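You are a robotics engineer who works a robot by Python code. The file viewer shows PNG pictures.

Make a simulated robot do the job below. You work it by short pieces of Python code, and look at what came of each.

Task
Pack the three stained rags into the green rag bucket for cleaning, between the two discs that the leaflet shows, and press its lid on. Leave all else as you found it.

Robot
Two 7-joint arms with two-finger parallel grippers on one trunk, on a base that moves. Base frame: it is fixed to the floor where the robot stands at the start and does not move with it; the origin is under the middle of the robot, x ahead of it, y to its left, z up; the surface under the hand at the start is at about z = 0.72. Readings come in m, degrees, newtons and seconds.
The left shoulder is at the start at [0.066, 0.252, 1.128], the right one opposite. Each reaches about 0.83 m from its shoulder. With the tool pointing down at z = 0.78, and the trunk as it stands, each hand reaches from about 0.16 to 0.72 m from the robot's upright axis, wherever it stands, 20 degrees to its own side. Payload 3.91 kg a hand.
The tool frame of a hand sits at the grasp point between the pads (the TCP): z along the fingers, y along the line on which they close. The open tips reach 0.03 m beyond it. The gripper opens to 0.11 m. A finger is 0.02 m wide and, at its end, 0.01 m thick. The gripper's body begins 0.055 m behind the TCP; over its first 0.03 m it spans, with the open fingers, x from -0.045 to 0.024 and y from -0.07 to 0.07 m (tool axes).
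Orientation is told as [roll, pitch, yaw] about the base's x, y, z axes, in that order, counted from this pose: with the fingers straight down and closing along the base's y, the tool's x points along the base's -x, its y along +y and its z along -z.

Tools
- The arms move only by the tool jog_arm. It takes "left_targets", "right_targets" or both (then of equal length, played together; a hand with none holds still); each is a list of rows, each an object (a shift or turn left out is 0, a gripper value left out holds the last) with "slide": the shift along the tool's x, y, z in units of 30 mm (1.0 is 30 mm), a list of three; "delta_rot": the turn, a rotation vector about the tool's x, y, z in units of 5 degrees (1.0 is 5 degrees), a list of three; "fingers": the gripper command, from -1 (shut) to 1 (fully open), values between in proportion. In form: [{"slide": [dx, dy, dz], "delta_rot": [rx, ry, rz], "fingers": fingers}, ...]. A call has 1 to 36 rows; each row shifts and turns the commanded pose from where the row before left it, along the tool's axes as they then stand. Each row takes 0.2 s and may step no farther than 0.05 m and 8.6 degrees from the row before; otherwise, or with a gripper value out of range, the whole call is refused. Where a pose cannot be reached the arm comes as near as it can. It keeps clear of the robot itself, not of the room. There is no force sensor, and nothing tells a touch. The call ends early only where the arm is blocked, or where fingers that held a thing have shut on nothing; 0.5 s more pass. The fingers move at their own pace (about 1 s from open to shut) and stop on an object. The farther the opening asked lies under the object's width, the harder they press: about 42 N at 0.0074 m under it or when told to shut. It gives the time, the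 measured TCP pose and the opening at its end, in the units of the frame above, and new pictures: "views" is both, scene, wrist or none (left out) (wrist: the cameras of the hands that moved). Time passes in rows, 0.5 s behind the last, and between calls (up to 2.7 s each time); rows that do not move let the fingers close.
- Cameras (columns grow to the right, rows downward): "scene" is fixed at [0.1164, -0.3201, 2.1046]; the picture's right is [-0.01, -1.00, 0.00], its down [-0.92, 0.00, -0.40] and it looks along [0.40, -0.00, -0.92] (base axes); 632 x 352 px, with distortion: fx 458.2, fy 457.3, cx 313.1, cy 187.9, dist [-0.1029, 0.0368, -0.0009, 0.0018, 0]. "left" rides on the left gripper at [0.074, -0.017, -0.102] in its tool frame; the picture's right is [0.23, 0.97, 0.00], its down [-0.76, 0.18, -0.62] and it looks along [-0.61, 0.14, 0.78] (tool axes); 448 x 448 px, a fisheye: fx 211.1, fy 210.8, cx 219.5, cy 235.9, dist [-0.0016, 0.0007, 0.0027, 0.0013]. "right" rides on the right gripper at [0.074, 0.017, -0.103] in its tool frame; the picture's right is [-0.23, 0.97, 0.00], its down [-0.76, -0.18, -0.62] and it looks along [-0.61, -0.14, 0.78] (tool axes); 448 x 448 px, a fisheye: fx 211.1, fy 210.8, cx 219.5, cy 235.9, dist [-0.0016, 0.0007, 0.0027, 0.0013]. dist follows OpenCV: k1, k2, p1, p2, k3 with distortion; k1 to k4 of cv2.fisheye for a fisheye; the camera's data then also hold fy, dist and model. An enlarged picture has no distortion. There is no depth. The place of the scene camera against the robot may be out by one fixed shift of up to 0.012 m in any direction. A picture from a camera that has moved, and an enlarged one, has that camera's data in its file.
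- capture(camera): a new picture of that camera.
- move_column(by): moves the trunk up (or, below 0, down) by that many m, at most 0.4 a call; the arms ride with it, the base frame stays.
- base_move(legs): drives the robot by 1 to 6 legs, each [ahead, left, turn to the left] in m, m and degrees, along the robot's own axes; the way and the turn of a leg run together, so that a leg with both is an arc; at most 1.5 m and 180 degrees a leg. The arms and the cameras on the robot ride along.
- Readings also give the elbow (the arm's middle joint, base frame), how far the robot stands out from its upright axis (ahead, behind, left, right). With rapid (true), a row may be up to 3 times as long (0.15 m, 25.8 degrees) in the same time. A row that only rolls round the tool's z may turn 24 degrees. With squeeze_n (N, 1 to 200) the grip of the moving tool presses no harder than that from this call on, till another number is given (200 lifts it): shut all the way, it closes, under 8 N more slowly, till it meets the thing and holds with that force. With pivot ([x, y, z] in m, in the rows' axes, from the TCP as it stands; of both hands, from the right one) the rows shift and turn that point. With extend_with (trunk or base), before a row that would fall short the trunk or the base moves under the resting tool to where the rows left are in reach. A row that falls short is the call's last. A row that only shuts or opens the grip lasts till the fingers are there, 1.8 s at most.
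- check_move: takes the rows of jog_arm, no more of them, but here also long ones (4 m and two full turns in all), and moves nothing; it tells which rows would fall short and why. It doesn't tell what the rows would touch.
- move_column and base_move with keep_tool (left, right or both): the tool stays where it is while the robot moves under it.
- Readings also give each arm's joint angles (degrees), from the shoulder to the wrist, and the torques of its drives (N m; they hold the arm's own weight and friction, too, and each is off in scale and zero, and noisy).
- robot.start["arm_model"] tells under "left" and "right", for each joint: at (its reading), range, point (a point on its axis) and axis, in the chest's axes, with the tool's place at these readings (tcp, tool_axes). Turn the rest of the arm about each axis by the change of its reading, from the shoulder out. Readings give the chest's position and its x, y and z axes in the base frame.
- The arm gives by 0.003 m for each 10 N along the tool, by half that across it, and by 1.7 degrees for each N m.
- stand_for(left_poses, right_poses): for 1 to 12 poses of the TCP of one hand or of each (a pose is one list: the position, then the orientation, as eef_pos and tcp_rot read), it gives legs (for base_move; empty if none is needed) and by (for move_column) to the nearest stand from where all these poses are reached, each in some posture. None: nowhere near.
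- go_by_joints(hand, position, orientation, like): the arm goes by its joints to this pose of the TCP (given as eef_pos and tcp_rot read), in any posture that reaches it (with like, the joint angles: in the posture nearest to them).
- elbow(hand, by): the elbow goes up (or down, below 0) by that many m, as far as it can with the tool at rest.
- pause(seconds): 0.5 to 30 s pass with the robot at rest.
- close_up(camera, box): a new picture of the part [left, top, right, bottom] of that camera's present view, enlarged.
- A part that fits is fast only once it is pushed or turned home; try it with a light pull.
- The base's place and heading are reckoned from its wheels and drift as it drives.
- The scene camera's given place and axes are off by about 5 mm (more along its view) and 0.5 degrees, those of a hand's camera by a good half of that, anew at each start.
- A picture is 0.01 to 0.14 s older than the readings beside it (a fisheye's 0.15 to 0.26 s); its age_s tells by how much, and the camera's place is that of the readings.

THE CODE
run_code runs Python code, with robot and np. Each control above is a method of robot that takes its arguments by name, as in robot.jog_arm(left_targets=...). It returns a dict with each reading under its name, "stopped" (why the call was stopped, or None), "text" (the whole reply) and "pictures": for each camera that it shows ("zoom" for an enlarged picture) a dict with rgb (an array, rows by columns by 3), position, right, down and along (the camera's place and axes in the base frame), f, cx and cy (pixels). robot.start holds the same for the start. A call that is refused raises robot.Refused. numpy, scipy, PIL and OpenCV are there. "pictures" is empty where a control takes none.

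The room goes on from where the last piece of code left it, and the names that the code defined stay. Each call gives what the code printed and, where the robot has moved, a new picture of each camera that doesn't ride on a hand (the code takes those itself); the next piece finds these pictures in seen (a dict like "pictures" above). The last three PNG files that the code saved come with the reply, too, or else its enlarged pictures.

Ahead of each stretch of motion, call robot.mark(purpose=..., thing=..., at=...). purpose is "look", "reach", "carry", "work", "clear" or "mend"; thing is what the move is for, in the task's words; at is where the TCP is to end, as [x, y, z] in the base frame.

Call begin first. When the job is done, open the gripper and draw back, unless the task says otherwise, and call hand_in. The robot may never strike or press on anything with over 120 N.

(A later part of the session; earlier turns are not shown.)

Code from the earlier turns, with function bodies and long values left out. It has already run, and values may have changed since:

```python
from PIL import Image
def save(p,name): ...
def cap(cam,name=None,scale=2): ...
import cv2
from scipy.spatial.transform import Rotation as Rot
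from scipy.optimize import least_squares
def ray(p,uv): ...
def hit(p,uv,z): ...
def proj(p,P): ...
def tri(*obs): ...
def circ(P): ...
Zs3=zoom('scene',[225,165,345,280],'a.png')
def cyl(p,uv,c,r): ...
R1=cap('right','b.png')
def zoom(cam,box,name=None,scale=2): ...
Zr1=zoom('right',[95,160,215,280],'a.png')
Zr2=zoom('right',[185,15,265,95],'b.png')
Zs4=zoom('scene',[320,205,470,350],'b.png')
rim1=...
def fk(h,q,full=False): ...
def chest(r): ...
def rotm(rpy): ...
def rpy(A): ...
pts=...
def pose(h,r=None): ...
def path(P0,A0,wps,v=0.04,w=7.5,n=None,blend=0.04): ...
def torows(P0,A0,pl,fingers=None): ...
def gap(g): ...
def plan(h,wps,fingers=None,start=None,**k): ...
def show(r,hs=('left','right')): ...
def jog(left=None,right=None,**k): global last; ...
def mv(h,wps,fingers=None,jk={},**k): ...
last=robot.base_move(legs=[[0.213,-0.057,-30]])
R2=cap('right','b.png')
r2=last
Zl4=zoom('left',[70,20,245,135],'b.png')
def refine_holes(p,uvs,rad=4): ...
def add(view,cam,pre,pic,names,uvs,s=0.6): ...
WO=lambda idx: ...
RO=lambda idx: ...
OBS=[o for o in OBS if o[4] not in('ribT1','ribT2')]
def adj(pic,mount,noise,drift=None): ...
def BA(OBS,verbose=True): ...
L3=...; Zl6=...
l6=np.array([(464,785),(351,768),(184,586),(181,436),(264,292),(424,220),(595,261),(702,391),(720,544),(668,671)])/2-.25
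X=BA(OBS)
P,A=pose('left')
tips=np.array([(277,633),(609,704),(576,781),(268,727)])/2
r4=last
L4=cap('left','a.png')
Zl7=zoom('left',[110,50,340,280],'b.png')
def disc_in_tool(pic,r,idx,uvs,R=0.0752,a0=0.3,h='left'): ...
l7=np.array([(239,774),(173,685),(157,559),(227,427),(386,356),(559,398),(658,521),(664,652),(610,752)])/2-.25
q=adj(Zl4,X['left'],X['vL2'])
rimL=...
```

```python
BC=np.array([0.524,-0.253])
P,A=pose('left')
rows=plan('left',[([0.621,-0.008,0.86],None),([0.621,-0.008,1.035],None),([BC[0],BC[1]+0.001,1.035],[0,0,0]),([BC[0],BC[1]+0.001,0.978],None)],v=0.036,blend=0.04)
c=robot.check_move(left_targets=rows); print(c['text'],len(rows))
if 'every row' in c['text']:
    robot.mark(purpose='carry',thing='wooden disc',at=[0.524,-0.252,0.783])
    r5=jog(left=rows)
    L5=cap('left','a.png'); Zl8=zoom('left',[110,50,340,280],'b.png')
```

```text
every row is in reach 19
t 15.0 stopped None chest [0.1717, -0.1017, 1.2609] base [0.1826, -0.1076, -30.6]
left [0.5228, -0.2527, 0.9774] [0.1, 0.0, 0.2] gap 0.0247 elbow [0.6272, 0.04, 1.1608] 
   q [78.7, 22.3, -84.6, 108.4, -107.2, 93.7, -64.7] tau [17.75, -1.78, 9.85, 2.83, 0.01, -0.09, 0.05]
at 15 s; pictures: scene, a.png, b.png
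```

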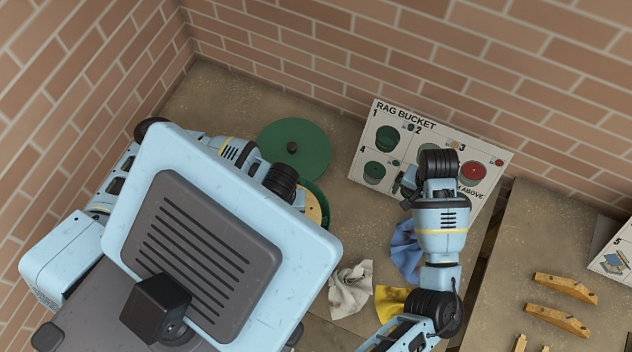

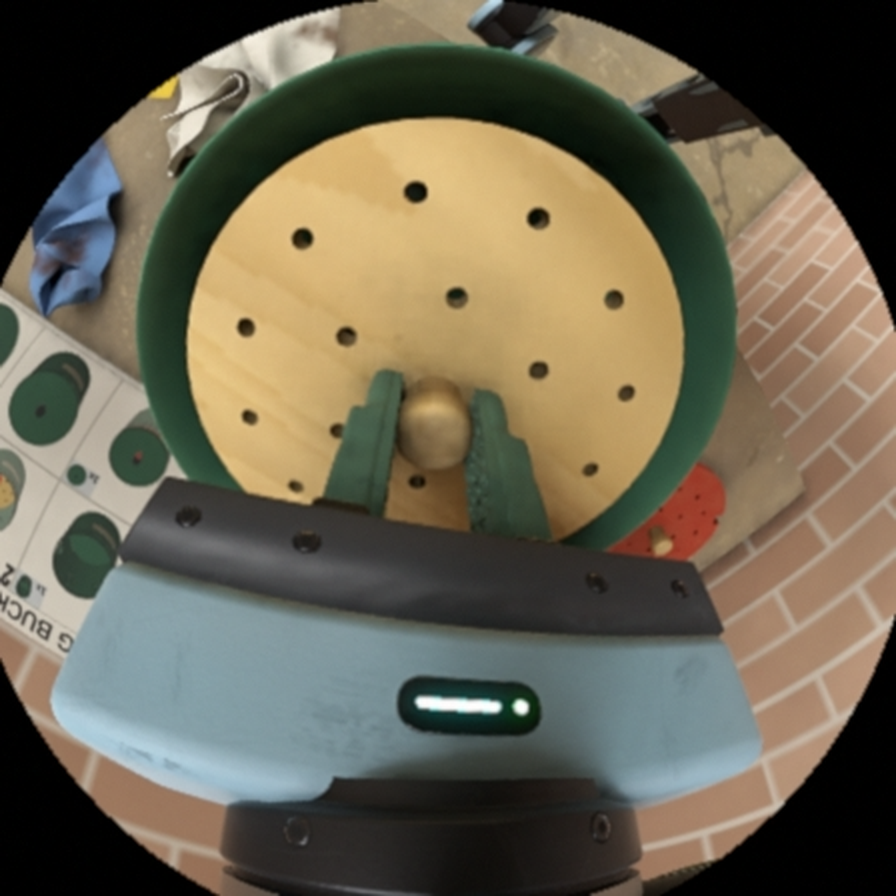

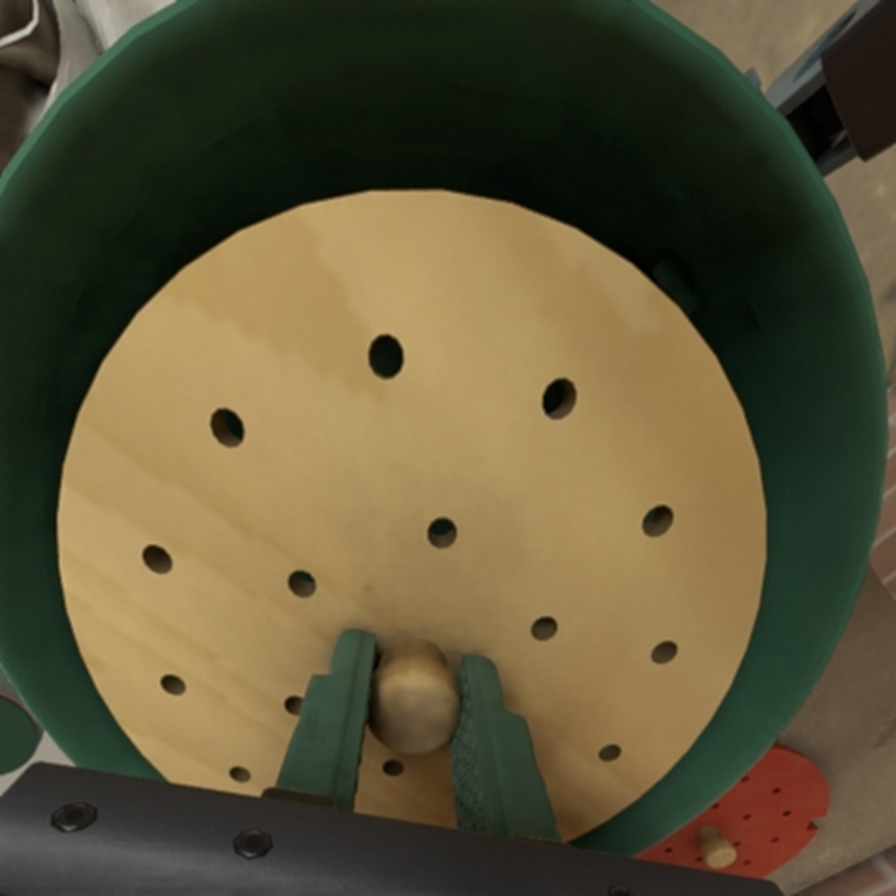

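```python
from scipy.ndimage import map_coordinates, gaussian_filter1d
def ortho(q,c,z,half=0.16,n=900,gain=1.0,name=None):
    g=np.linspace(half,-half,n); xx,yy=np.meshgrid(g+c[0],g+c[1],indexing='ij')
    uv=proj(q,np.c_[xx.ravel(),yy.ravel(),np.full(n*n,z)]).reshape(n,n,2).astype(np.float32)
    im=cv2.remap(np.asarray(q['rgb']).astype(np.uint8),uv[...,0],uv[...,1],cv2.INTER_CUBIC)
    im=(255*(im/255.)**(1/gain)).astype(np.uint8)
    if name: Image.fromarray(im).save(name)
    return im
def green(c): return (c[...,1]-c[...,0])/(c[...,1]+c[...,0]+20)
def edge_circle(q,c,z,r0,r1,feat,sign,angs=np.arange(0,360,3),maxv=None,verbose=True):
    img=np.asarray(q['rgb']).astype(float); rr=np.linspace(r0,r1,120); out=[]
    for a in np.radians(angs):
        Pw=np.c_[c[0]+rr*np.cos(a),c[1]+rr*np.sin(a),np.full(len(rr),z)]; uv=proj(q,Pw)
        if uv.min()<1 or uv[:,0].max()>img.shape[1]-2 or uv[:,1].max()>img.shape[0]-2: continue
        col=np.stack([map_coordinates(img[...,k],[uv[:,1],uv[:,0]],order=1) for k in range(3)],-1)
        d=sign*gaussian_filter1d(feat(col),3,order=1); i=np.argmax(d)
        if 3<i<116: out.append([*Pw[i],d[i]])
    out=np.array(out); out=out[out[:,3]>0.25*np.median(out[:,3])]
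    best=None; rng=np.random.default_rng(0)
    for _ in range(300):
        cc,r,_s=circ(out[rng.choice(len(out),3,replace=False)]); m=np.abs(np.linalg.norm(out[:,:2]-cc,axis=1)-r)<0.0009
        if best is None or m.sum()>best.sum(): best=m
    for _ in range(3):
        cc,r,s=circ(out[best]); best=np.abs(np.linalg.norm(out[:,:2]-cc,axis=1)-r)<0.0013
    if verbose: print('z',z,'c',cc,'r %.4f sd %.4f n %d/%d'%(r,s,best.sum(),len(out)))
    return cc,r,out[best]
red=lambda c:c[...,0]
q=adj(L5,X['left'],np.zeros(6))
x=disc_in_tool(Zl8,r5,range(2,11),l7)
edge_circle(q,BC,x[2],0.088,0.11,red,-1)
for z in (0.94,0.945,0.95): edge_circle(q,BC,z,0.115,0.14,red,1)
for nm,qq in (('R1',adj(R1,X['right'],X['vR1'],X['drift'])),('L2',adj(Zl4,X['left'],X['vL2'])),('S',adj(Zs3,X['scene'],X['vS'],X['drift']))):
    print(nm)
    for z in (0.94,0.945,0.95): edge_circle(qq,BC,z,0.115,0.14,red,1)
ortho(q,BC,0.945,name='a.png',gain=1.5)
ortho(adj(R1,X['right'],X['vR1'],X['drift']),BC,0.886,name='b.png',gain=1.3)
qq=adj(Zr1,X['right'],X['vR1'],X['drift']); q2=adj(Zr2,X['right'],X['vR1'],X['drift'])
for z in (0.882,0.886):
    Pp=np.r_[hit(qq,np.array([(197,158),(281,284)])/2,z),hit(q2,np.array([(341,508),(492,553)])/2,z)]
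    print(z,Pp, np.linalg.norm(Pp[:2].mean(0)-Pp[2:].mean(0))/np.sqrt(3))
```

```text
centre [ 0.5238 -0.2543  0.9458] rel TCP (base axes) [ 0.001  -0.0016 -0.0316] tool [-0.001  -0.0016  0.0316] tilt [-0.275  -0.3221] yaw 17.463153485142765 rms 0.14142935242155932
z 0.9457502476293902 c [ 0.5239 -0.2549] r 0.0993 sd 0.0002 n 86/89
z 0.94 c [ 0.5265 -0.2537] r 0.1295 sd 0.0005 n 69/83
z 0.945 c [ 0.5239 -0.2545] r 0.1251 sd 0.0005 n 71/82
z 0.95 c [ 0.5209 -0.255 ] r 0.1204 sd 0.0004 n 64/76
R1
z 0.94 c [ 0.5268 -0.2554] r 0.1322 sd 0.0005 n 78/87
z 0.945 c [ 0.5252 -0.2543] r 0.1280 sd 0.0003 n 67/84
z 0.95 c [ 0.5235 -0.2532] r 0.1238 sd 0.0004 n 68/82
L2
z 0.94 c [ 0.5198 -0.258 ] r 0.1262 sd 0.0005 n 48/61
z 0.945 c [ 0.5222 -0.2564] r 0.1239 sd 0.0005 n 47/61
z 0.95 c [ 0.5246 -0.2545] r 0.1218 sd 0.0005 n 49/58
S
z 0.94 c [ 0.5277 -0.2525] r 0.1253 sd 0.0005 n 60/110
z 0.945 c [ 0.526  -0.2528] r 0.1247 sd 0.0005 n 59/106
z 0.95 c [ 0.5242 -0.2531] r 0.1241 sd 0.0005 n 59/112
0.882 [[ 0.5218 -0.3577  0.882 ]
 [ 0.5456 -0.3563  0.882 ]
 [ 0.4255 -0.2194  0.882 ]
 [ 0.4355 -0.1981  0.882 ]] 0.10430112583307329
0.886 [[ 0.5209 -0.3551  0.886 ]
 [ 0.5442 -0.3538  0.886 ]
 [ 0.4264 -0.2194  0.886 ]
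 [ 0.4362 -0.1985  0.886 ]] 0.1023419067485622
at 15 s; pictures: a.png, b.png
```

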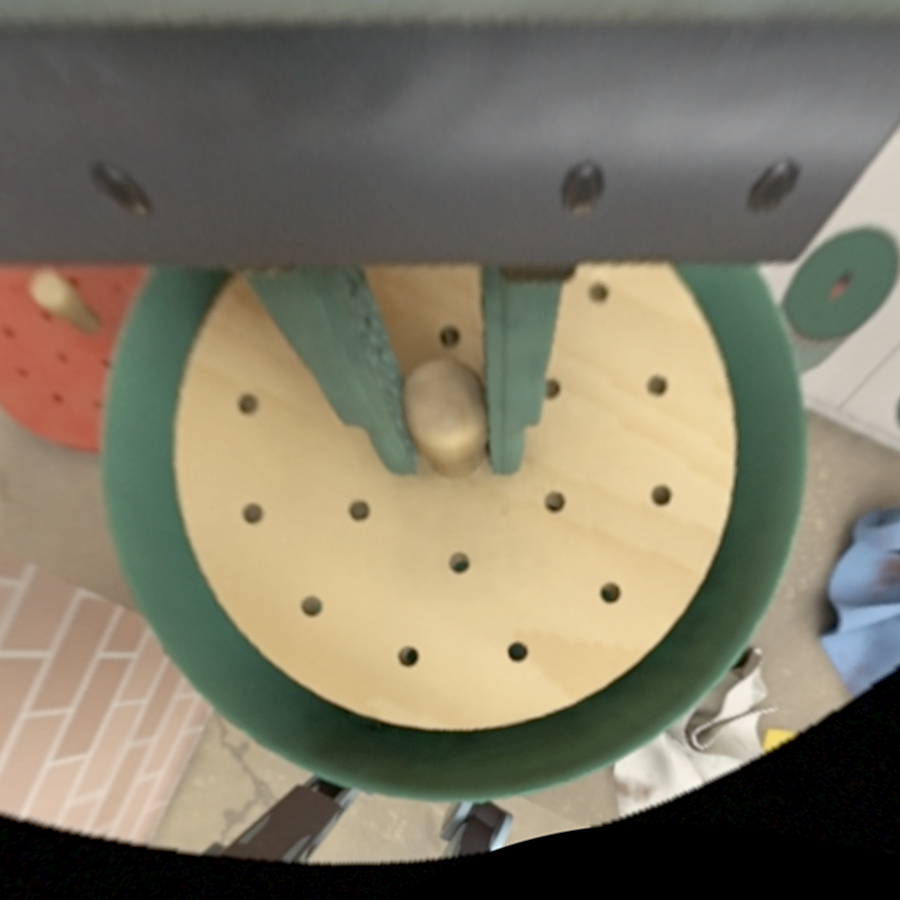

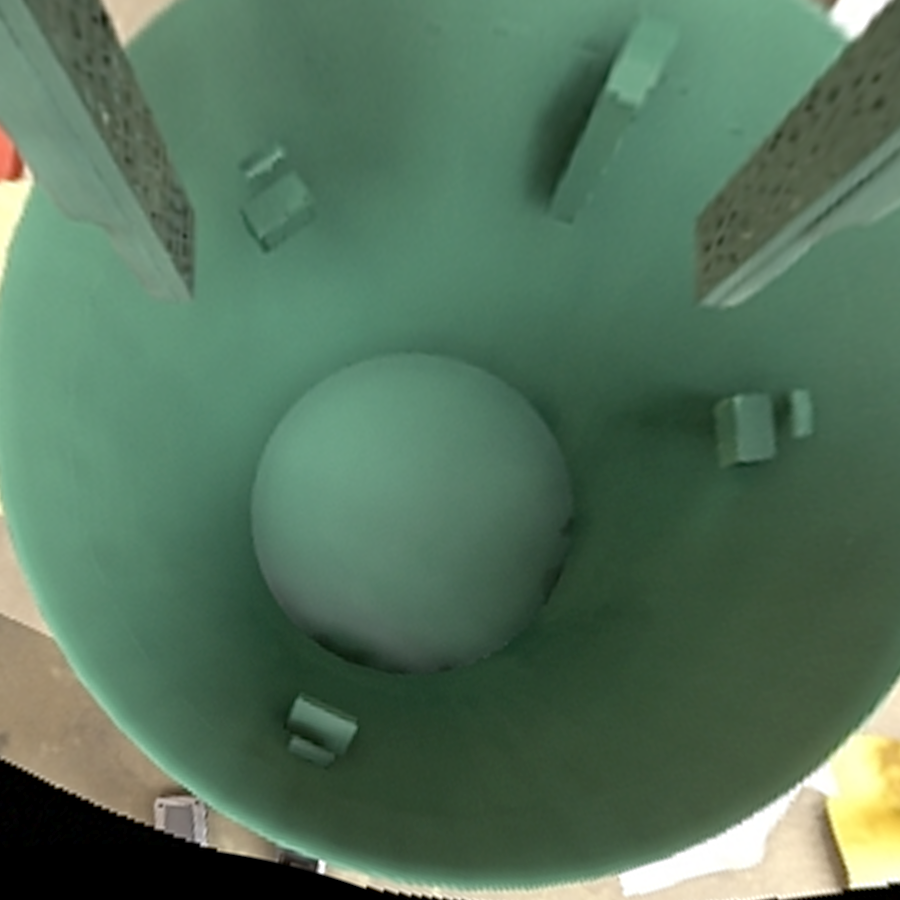

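```python
robot.mark(purpose='carry',thing='wooden disc',at=[0.523,-0.2525,0.783])
last=robot.elbow(hand='left',by=0.10); show(last,['left']); r6=last
L6=cap('left','a.png')
q=adj(L6,X['left'],np.zeros(6)); P,A=pose('left')
zd=P[2]-0.0317
edge_circle(q,BC,zd,0.088,0.11,red,-1)
for z in (0.943,0.945,0.947): edge_circle(q,BC,z,0.115,0.14,red,1)
def swivel_pred(h,r,Pt):
    cp,cR=chest(r); _,_,pts=fk(h,r[h+'_joint angles']); pts=cp+pts@cR.T
    S,E,W=pts[1],pts[3],pts[5]; a=np.linalg.norm(E-S); b=np.linalg.norm(W-E)
    def fr(W):
        d=np.linalg.norm(W-S); u=(W-S)/d; k=(a*a-b*b+d*d)/(2*d); up=np.array([0,0,1.])-u[2]*u; up/=np.linalg.norm(up); return S+k*u,np.sqrt(a*a-k*k),up,np.cross(up,u)
    c,rad,up,sd=fr(W); ang=np.arctan2((E-c)@sd,(E-c)@up)
    W2=np.array(Pt)+[0,0,.19]; c,rad,up,sd=fr(W2); E2=c+rad*(np.cos(ang)*up+np.sin(ang)*sd)
    print('swivel',np.degrees(ang),'elbow',E2,'slope',np.degrees(np.arcsin((E2-W2)[2]/b)))
swivel_pred('left',last,[0.523,-0.2525,0.783])
```

```text
t 16.3 stopped None chest [0.1722, -0.1017, 1.2607] base [0.1826, -0.1075, -30.6]
left [0.5229, -0.2523, 0.9775] [0.1, 0.0, 0.2] gap 0.0247 elbow [0.6386, 0.0208, 1.2464] 
   q [97.5, 20.8, -105.6, 108.5, -95.2, 75.3, -60.9] tau [18.43, -0.26, 9.75, 0.92, -0.02, 0.01, -0.05]
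z 0.9458000000000001 c [ 0.524  -0.2544] r 0.0994 sd 0.0002 n 87/90
z 0.943 c [ 0.5266 -0.2523] r 0.1294 sd 0.0004 n 69/83
z 0.945 c [ 0.5254 -0.2526] r 0.1275 sd 0.0004 n 69/82
z 0.947 c [ 0.5244 -0.2529] r 0.1257 sd 0.0004 n 66/77
swivel 80.22707316964832 elbow [ 0.6079 -0.0034  1.1342] slope 31.496762298413547
at 16 s; pictures: scene, a.png
```

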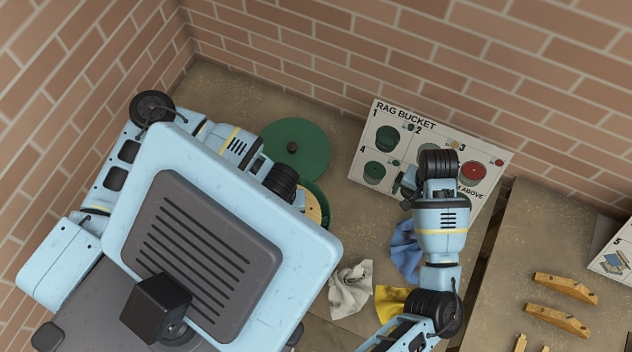

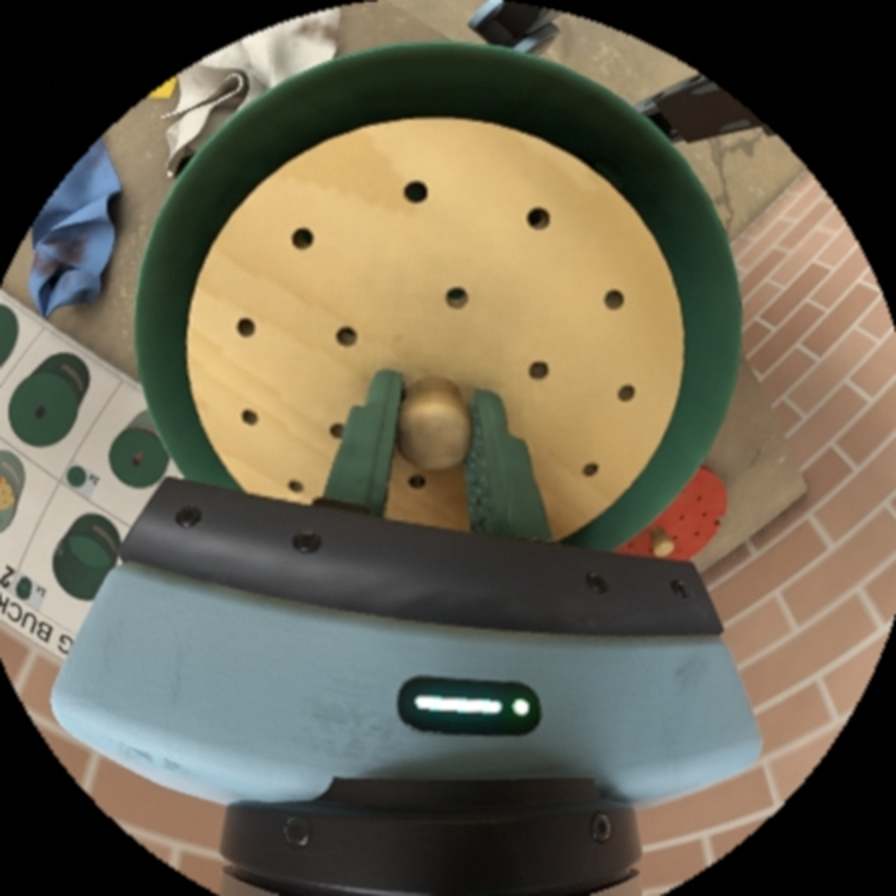

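```python
P,A=pose('left')
r7=mv('left',[(P+[0,0.0014,-0.01],None),(P+[0,0.0014,-0.045],None)],v=0.02,blend=0.005)
L7=cap('left'); q=adj(L7,X['left'],np.zeros(6)); P,A=pose('left')
zd=P[2]-0.0317
edge_circle(q,BC,zd,0.088,0.11,red,-1)
for z in (0.945,0.947,0.949): edge_circle(q,BC,z,0.115,0.14,red,1)
ortho(q,BC,0.888,name='a.png',gain=1.6)
Zl9=zoom('left',[85,45,355,280],'b.png')
```

```text
t 17.7 stopped None chest [0.172, -0.1017, 1.2607] base [0.1826, -0.1075, -30.6]
left [0.5242, -0.2525, 0.9343] [0.1, 0.0, 0.2] gap 0.0247 elbow [0.6376, 0.0185, 1.2208] 
   q [93.0, 20.0, -108.3, 106.1, -100.1, 72.3, -61.0] tau [17.66, -0.4, 9.68, 0.92, -0.04, -0.1, 0.0]
z 0.9026000000000001 c [ 0.5229 -0.2527] r 0.0988 sd 0.0002 n 85/87
z 0.945 c [ 0.5262 -0.2527] r 0.1285 sd 0.0005 n 51/69
z 0.947 c [ 0.5242 -0.2531] r 0.1257 sd 0.0004 n 47/71
z 0.949 c [ 0.5223 -0.2534] r 0.1228 sd 0.0005 n 46/69
at 18 s; pictures: scene, a.png, b.png
```

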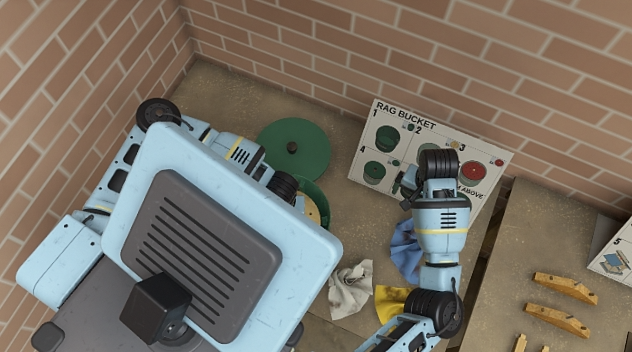

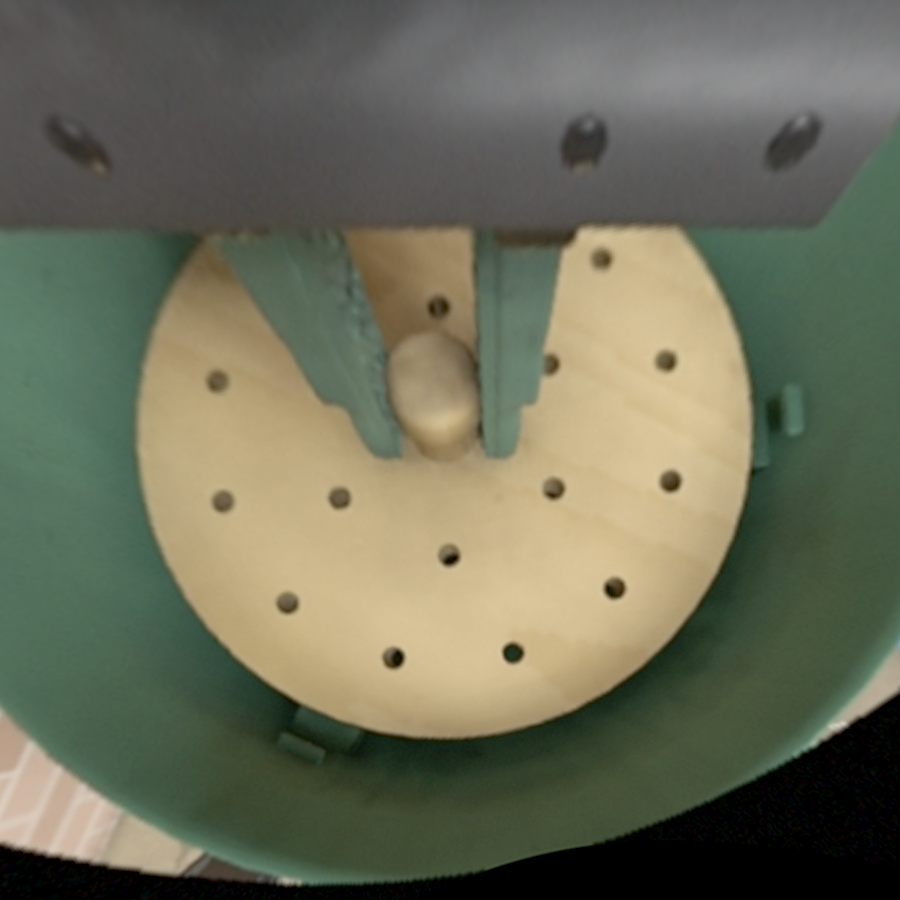

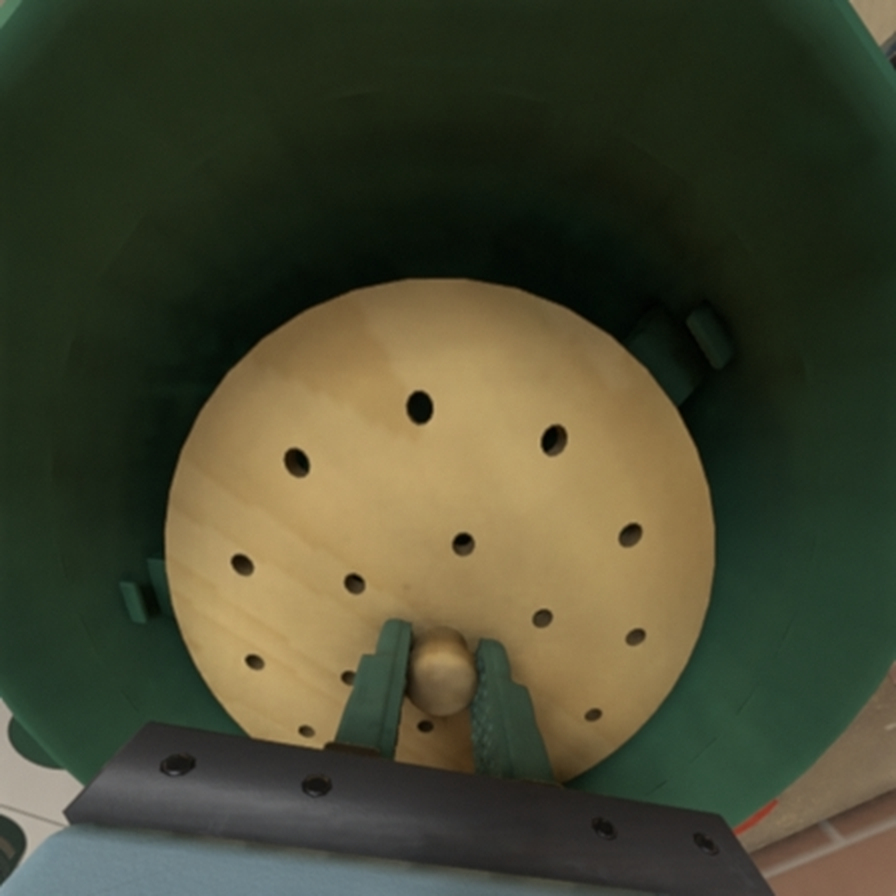

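```python
P,A=pose('left')
r8=mv('left',[(P+[0.0003,-0.0005,-0.006],None),(P+[0.0003,-0.0005,-0.04],None)],v=0.012,blend=0.003)
def pic_tool(pic,h):
    # tool pose implied by a hand-camera picture
    ref,rr=(L4,r4) if h=='left' else (R2,r2)
    s=1 if h=='left' else -1
    Mc=np.array([[0.2275*s,0.9738,0],[-0.7605,0.1777*s,-0.6245],[-0.6081,0.1421*s,0.781]]).T
    M=np.array([pic['right'],pic['down'],pic['along']]).T; A=M@Mc.T
    return np.array(pic['position'])-A@np.array([0.074,-0.017*s,-0.1023]),A
L8=cap('left'); q=adj(L8,X['left'],np.zeros(6)); P,A=pic_tool(L8,'left'); print(P,rpy(A))
edge_circle(q,BC,P[2]-0.0317,0.088,0.11,red,-1)
Zl9=zoom('left',[85,45,355,280],'b.png')
swivel_pred('left',last,[0.523,-0.2525,0.783])
```

```text
t 19.3 stopped None chest [0.172, -0.1018, 1.2607] base [0.1826, -0.1076, -30.6]
left [0.5243, -0.2514, 0.8934] [0.1, 0.0, 0.2] gap 0.0247 elbow [0.6314, 0.0107, 1.1972] 
   q [89.0, 18.7, -110.5, 102.3, -103.8, 69.5, -61.8] tau [18.28, -0.57, 9.52, 1.47, -0.05, -0.15, -0.09]
[ 0.5247 -0.2509  0.8919] [0.1484 0.1243 0.1661]
z 0.860194394255 c [ 0.5254 -0.2522] r 0.1001 sd 0.0001 n 86/89
swivel 80.5240330067133 elbow [ 0.6076 -0.0028  1.1334] slope 31.3162394834931
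at 19 s; pictures: scene, b.png
```

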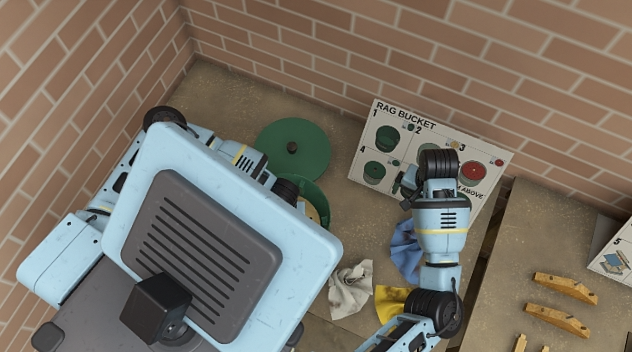

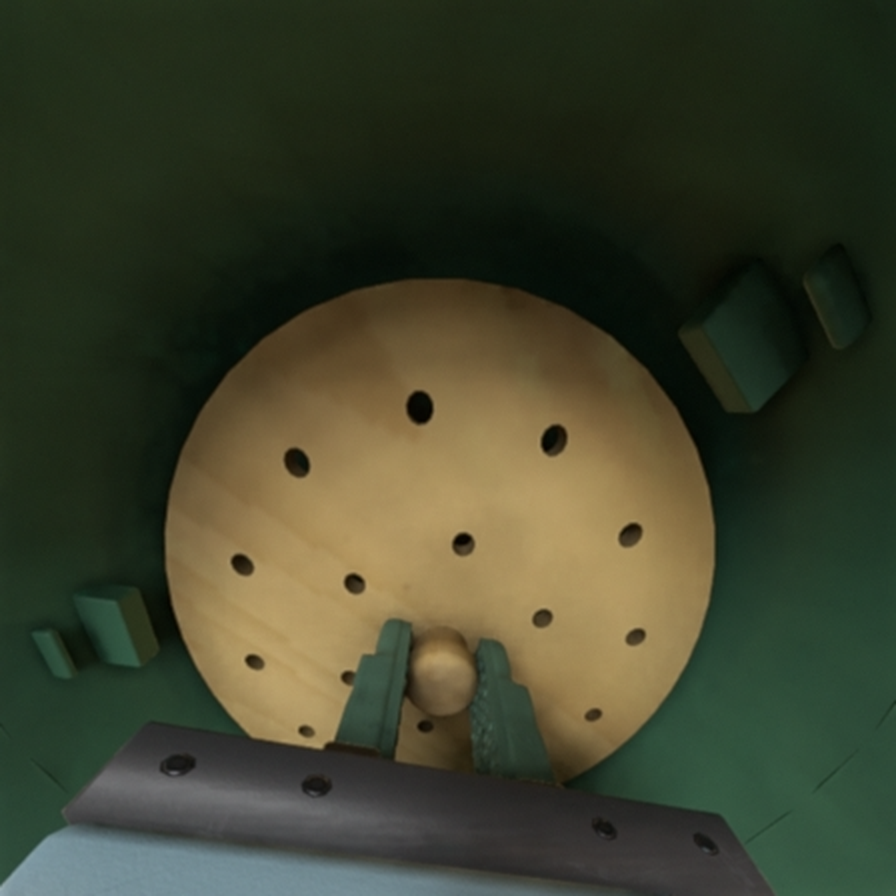

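```python
P,A=pose('left')
r9=mv('left',[([0.5238,-0.2520,0.7835],None)],v=0.022)
L9=cap('left','a.png')
Zl9=zoom('left',[85,45,355,280],'b.png')
zoom('scene',[200,120,350,240],'c.png');
```

```text
t 21.1 stopped None chest [0.172, -0.1017, 1.2607] base [0.1826, -0.1075, -30.6]
left [0.5254, -0.2523, 0.783] [0.1, 0.0, 0.1] gap 0.0247 elbow [0.6065, -0.0018, 1.1371] 
   q [78.1, 14.0, -116.0, 88.0, -110.7, 60.3, -65.4] tau [17.34, -2.14, 8.7, 2.05, -0.04, -0.11, -0.03]
at 21 s; pictures: scene, a.png, b.png, c.png
```

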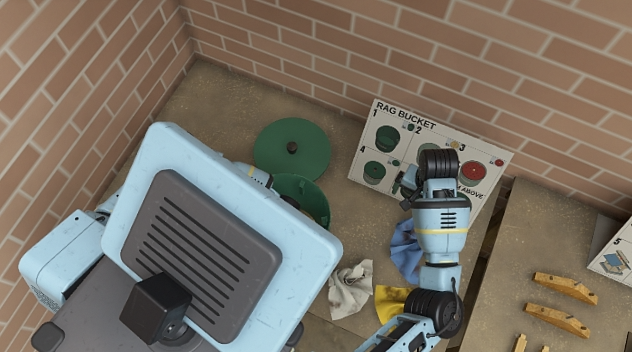

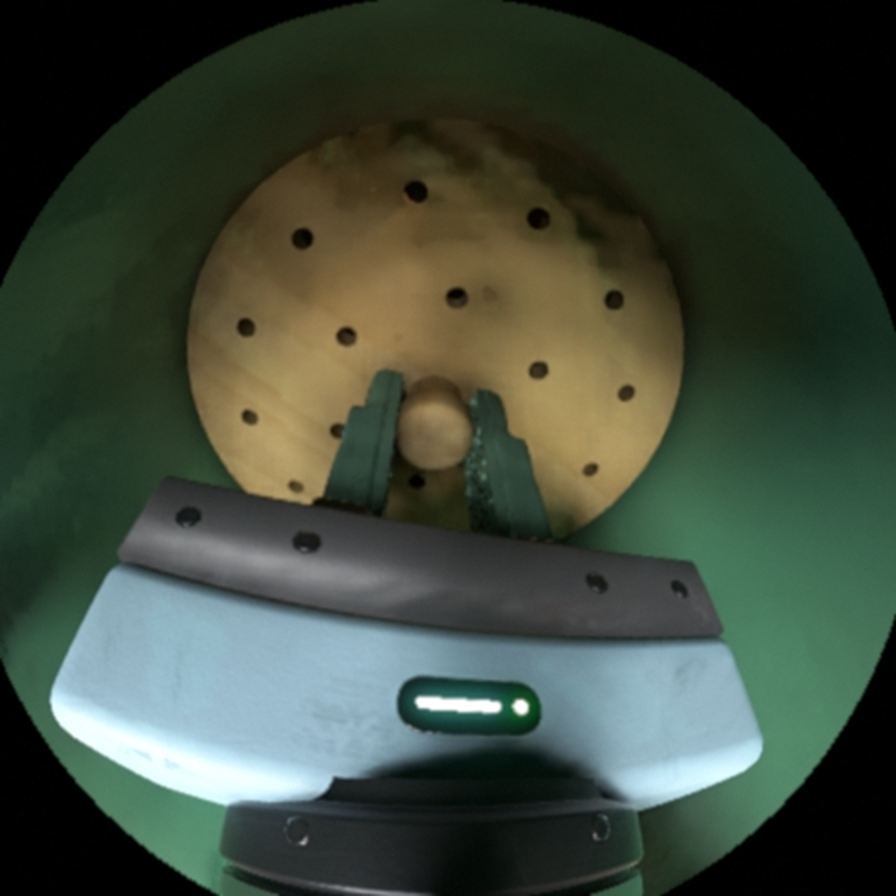

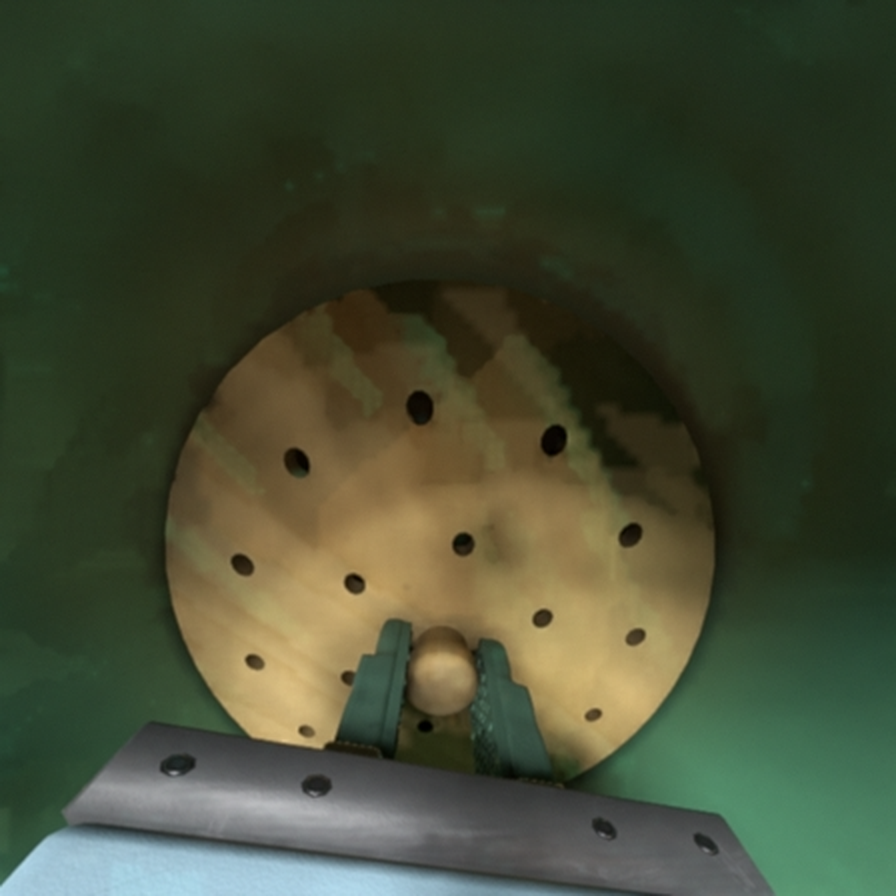

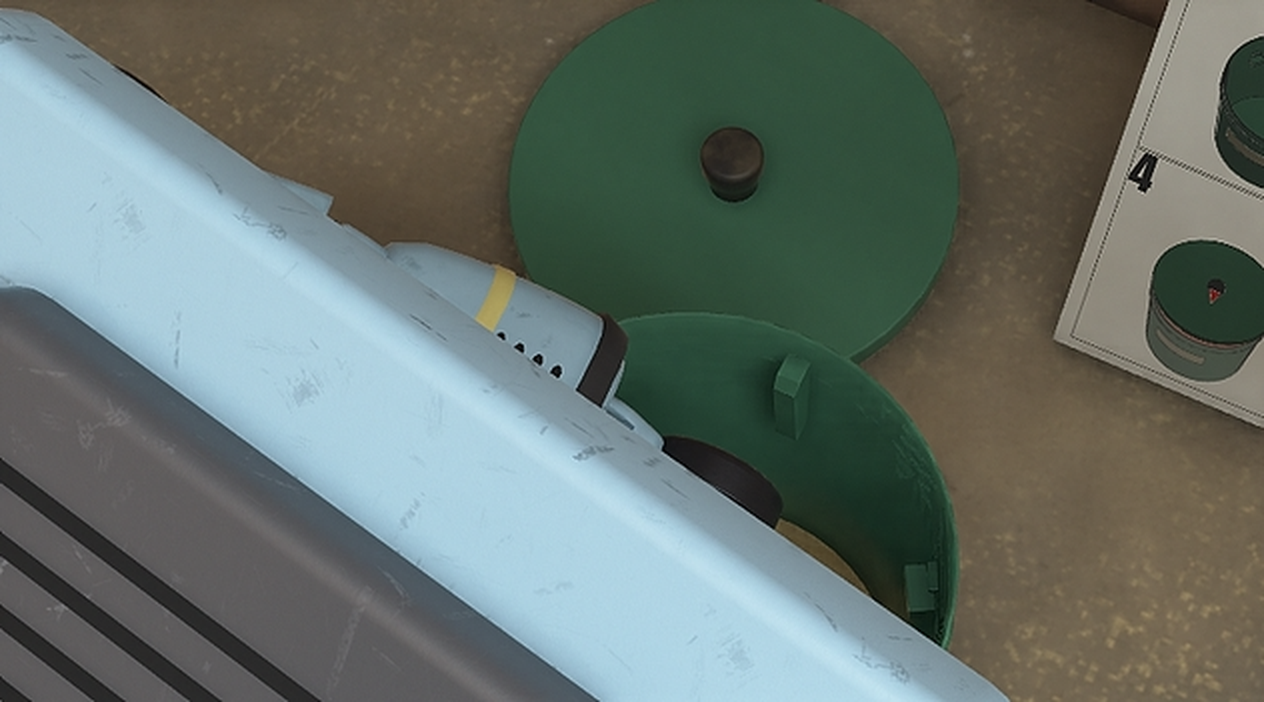

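```python
robot.mark(purpose='clear',thing='wooden disc',at=[0.524,-0.252,1.03])
r10=jog(left=[{'fingers':gap(0.06)}])
Zl10=zoom('left',[85,45,355,280],'a.png')
h=np.array([(307,731),(254,661),(242,564),(297,462),(420,407),(554,440),(630,535),(636,636),(594,714)])/2
disc_in_tool(Zl9,r9,range(2,11),refine_holes(Zl9,h,8)); disc_in_tool(Zl10,r10,range(2,11),refine_holes(Zl10,h,8))
qs=adj(Zs4,X['scene'],X['vS'],X['drift']); qr=adj(R2,X['right'],X['vR2'])
def grid(im,c,half,step=0.05):
    im=im.copy(); n=im.shape[0]
    for k in (0,1):
        for v in np.arange(np.ceil((c[k]-half)/step)*step,c[k]+half,step):
            p=int((c[k]+half-v)/(2*half)*(n-1))
            if k==0: cv2.line(im,(0,p),(n,p),(255,0,255),1); cv2.putText(im,'%.2f'%v,(2,p-2),0,0.45,(0,0,0),1)
            else: cv2.line(im,(p,0),(p,n),(255,0,255),1); cv2.putText(im,'%.2f'%v,(p+2,12),0,0.45,(0,0,0),1)
    return im
c=(0.42,-0.55)
Image.fromarray(grid(ortho(qr,c,0.735,half=0.25),c,0.25)).save('b.png')
Zs6=zoom('scene',[310,205,470,350]); qs6=adj(Zs6,X['scene'],X['vS'],X['drift'])
a=grid(ortho(qs,c,0.735,half=0.25,n=700),c,0.25); b=grid(ortho(qs6,c,0.735,half=0.25,n=700),c,0.25)
Image.fromarray(np.hstack([a,b])).save('c.png')
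```

```text
t 21.9 stopped None chest [0.1719, -0.1016, 1.2607] base [0.1826, -0.1076, -30.6]
left [0.5251, -0.2524, 0.783] [0.1, 0.0, 0.1] gap 0.0598 elbow [0.6065, -0.0018, 1.1371] 
   q [78.1, 14.0, -116.0, 87.9, -110.7, 60.3, -65.4] tau [16.43, -1.52, 7.2, 1.66, -0.08, -0.06, 0.0]
centre [ 0.5248 -0.252   0.7536] rel TCP (base axes) [-0.0006  0.0003 -0.0294] tool [0.0006 0.0003 0.0294] tilt [-1.4479 -5.8167] yaw 17.46710466746752 rms 1.9169506530631983
centre [ 0.5254 -0.2528  0.7501] rel TCP (base axes) [ 0.0003 -0.0004 -0.0329] tool [-0.0003 -0.0004  0.0329] tilt [-0.4095 -1.3431] yaw 17.064906066155682 rms 2.248355067314436
at 22 s; pictures: scene, a.png, b.png, c.png
```

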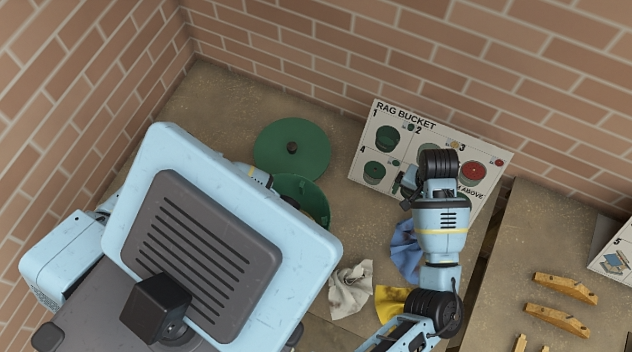

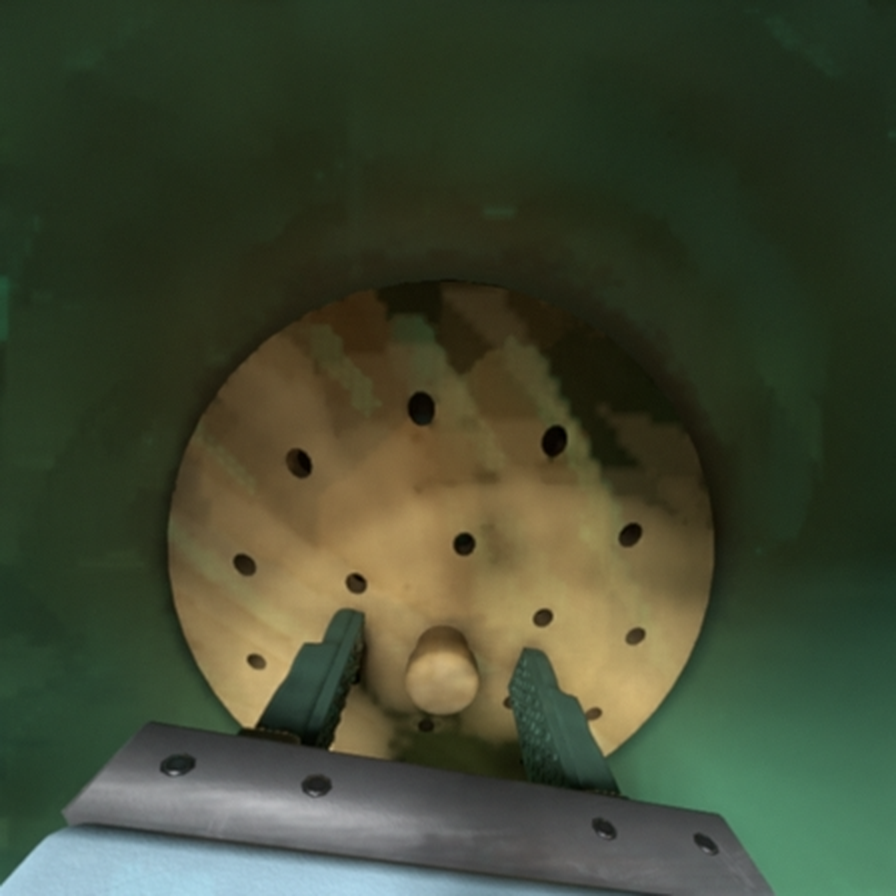

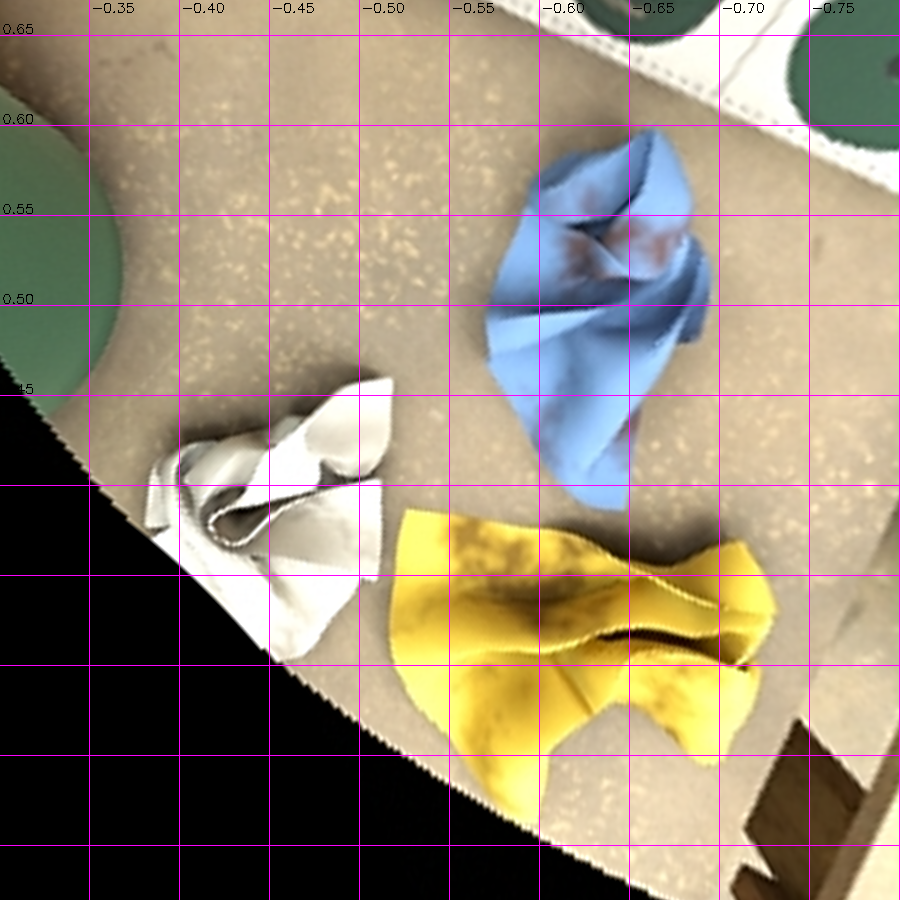

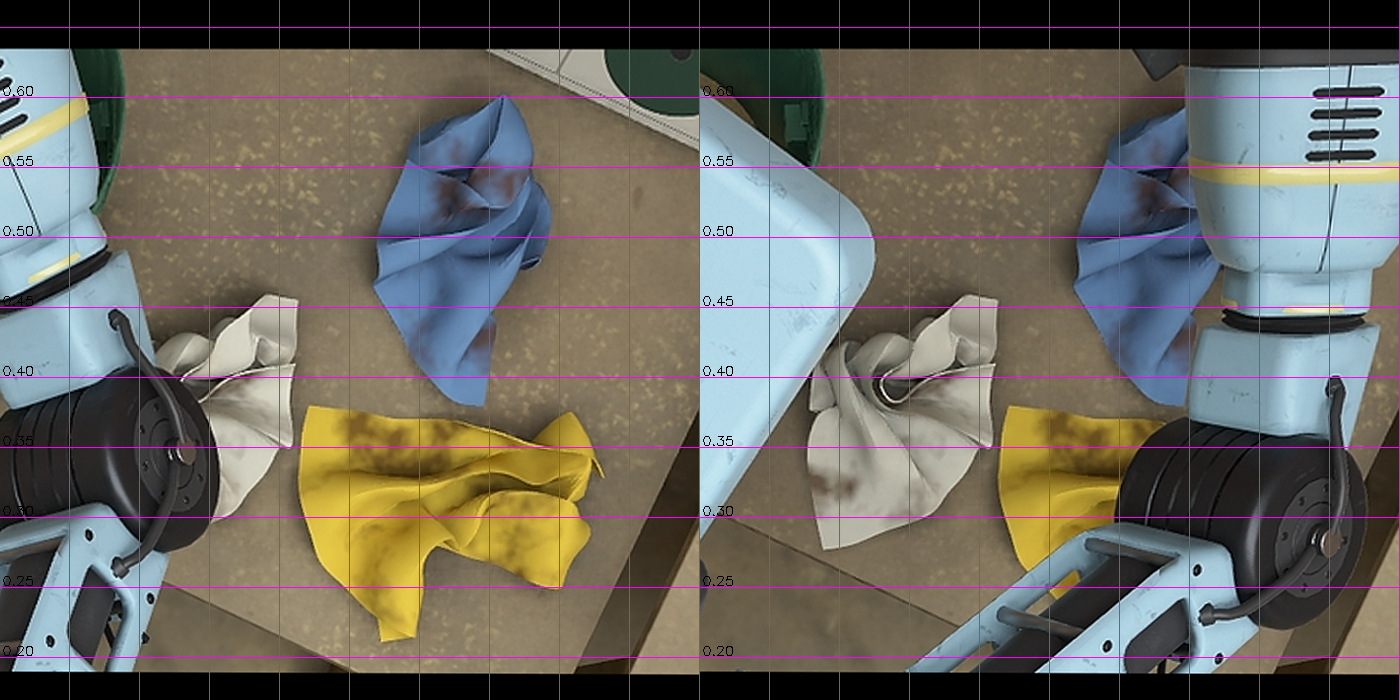

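```python
P,A=pose('left')
rows=plan('left',[([0.5245,-0.2525,1.03],None),([0.74,0.075,1.02],[0,0,40]),([0.7574,0.1086,0.85],[0,0,45])],v=0.045,blend=0.04)
c=robot.check_move(left_targets=rows); print(c['text'],len(rows))
if 'every row' in c['text']:
    robot.mark(purpose='clear',thing='wooden disc',at=[0.7574,0.1086,0.85])
    r11=jog(left=rows)
    rows=plan('right',[([0.335,-0.608,0.93],[0,0,-75]),([0.315,-0.61,0.85],[0,0,-85])],fingers=gap(0.10))
    c=robot.check_move(right_targets=rows); print(c['text'],len(rows))
    if r11['stopped'] is None and 'every row' in c['text']:
        robot.mark(purpose='reach',thing='yellow stained rag',at=[0.315,-0.61,0.757])
        r12=jog(right=rows)
        L11=cap('left','a.png'); R3=cap('right','b.png')
        c=(0.32,-0.6); Image.fromarray(grid(ortho(adj(R3,X['right'],np.zeros(6)),c,0.73,half=0.16),c,0.16)).save('c.png')
```

```text
every row is in reach 21
t 26.6 stopped None chest [0.1717, -0.1015, 1.2611] base [0.1826, -0.1076, -30.6]
left [0.7555, 0.1098, 0.8492] [-0.3, -0.1, 45.1] gap 0.0598 elbow [0.5869, 0.2951, 1.2171] 
   q [87.6, 69.5, -116.3, 91.6, -95.5, 54.3, -79.7] tau [12.78, 1.45, 8.2, -0.11, -0.21, 0.07, -0.03]
every row is in reach 10
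t 29.1 stopped None chest [0.1722, -0.1019, 1.2604] base [0.1826, -0.1076, -30.6]
right [0.3153, -0.6094, 0.852] [-0.1, 0.1, -85.0] gap 0.1001 elbow [0.0125, -0.6191, 1.1015] 
   q [35.9, 59.9, -49.7, 105.6, 59.6, -81.5, 91.9] tau [10.35, 9.03, 6.8, 3.92, 0.08, 0.04, 0.06]
at 29 s; pictures: scene, a.png, b.png, c.png
```

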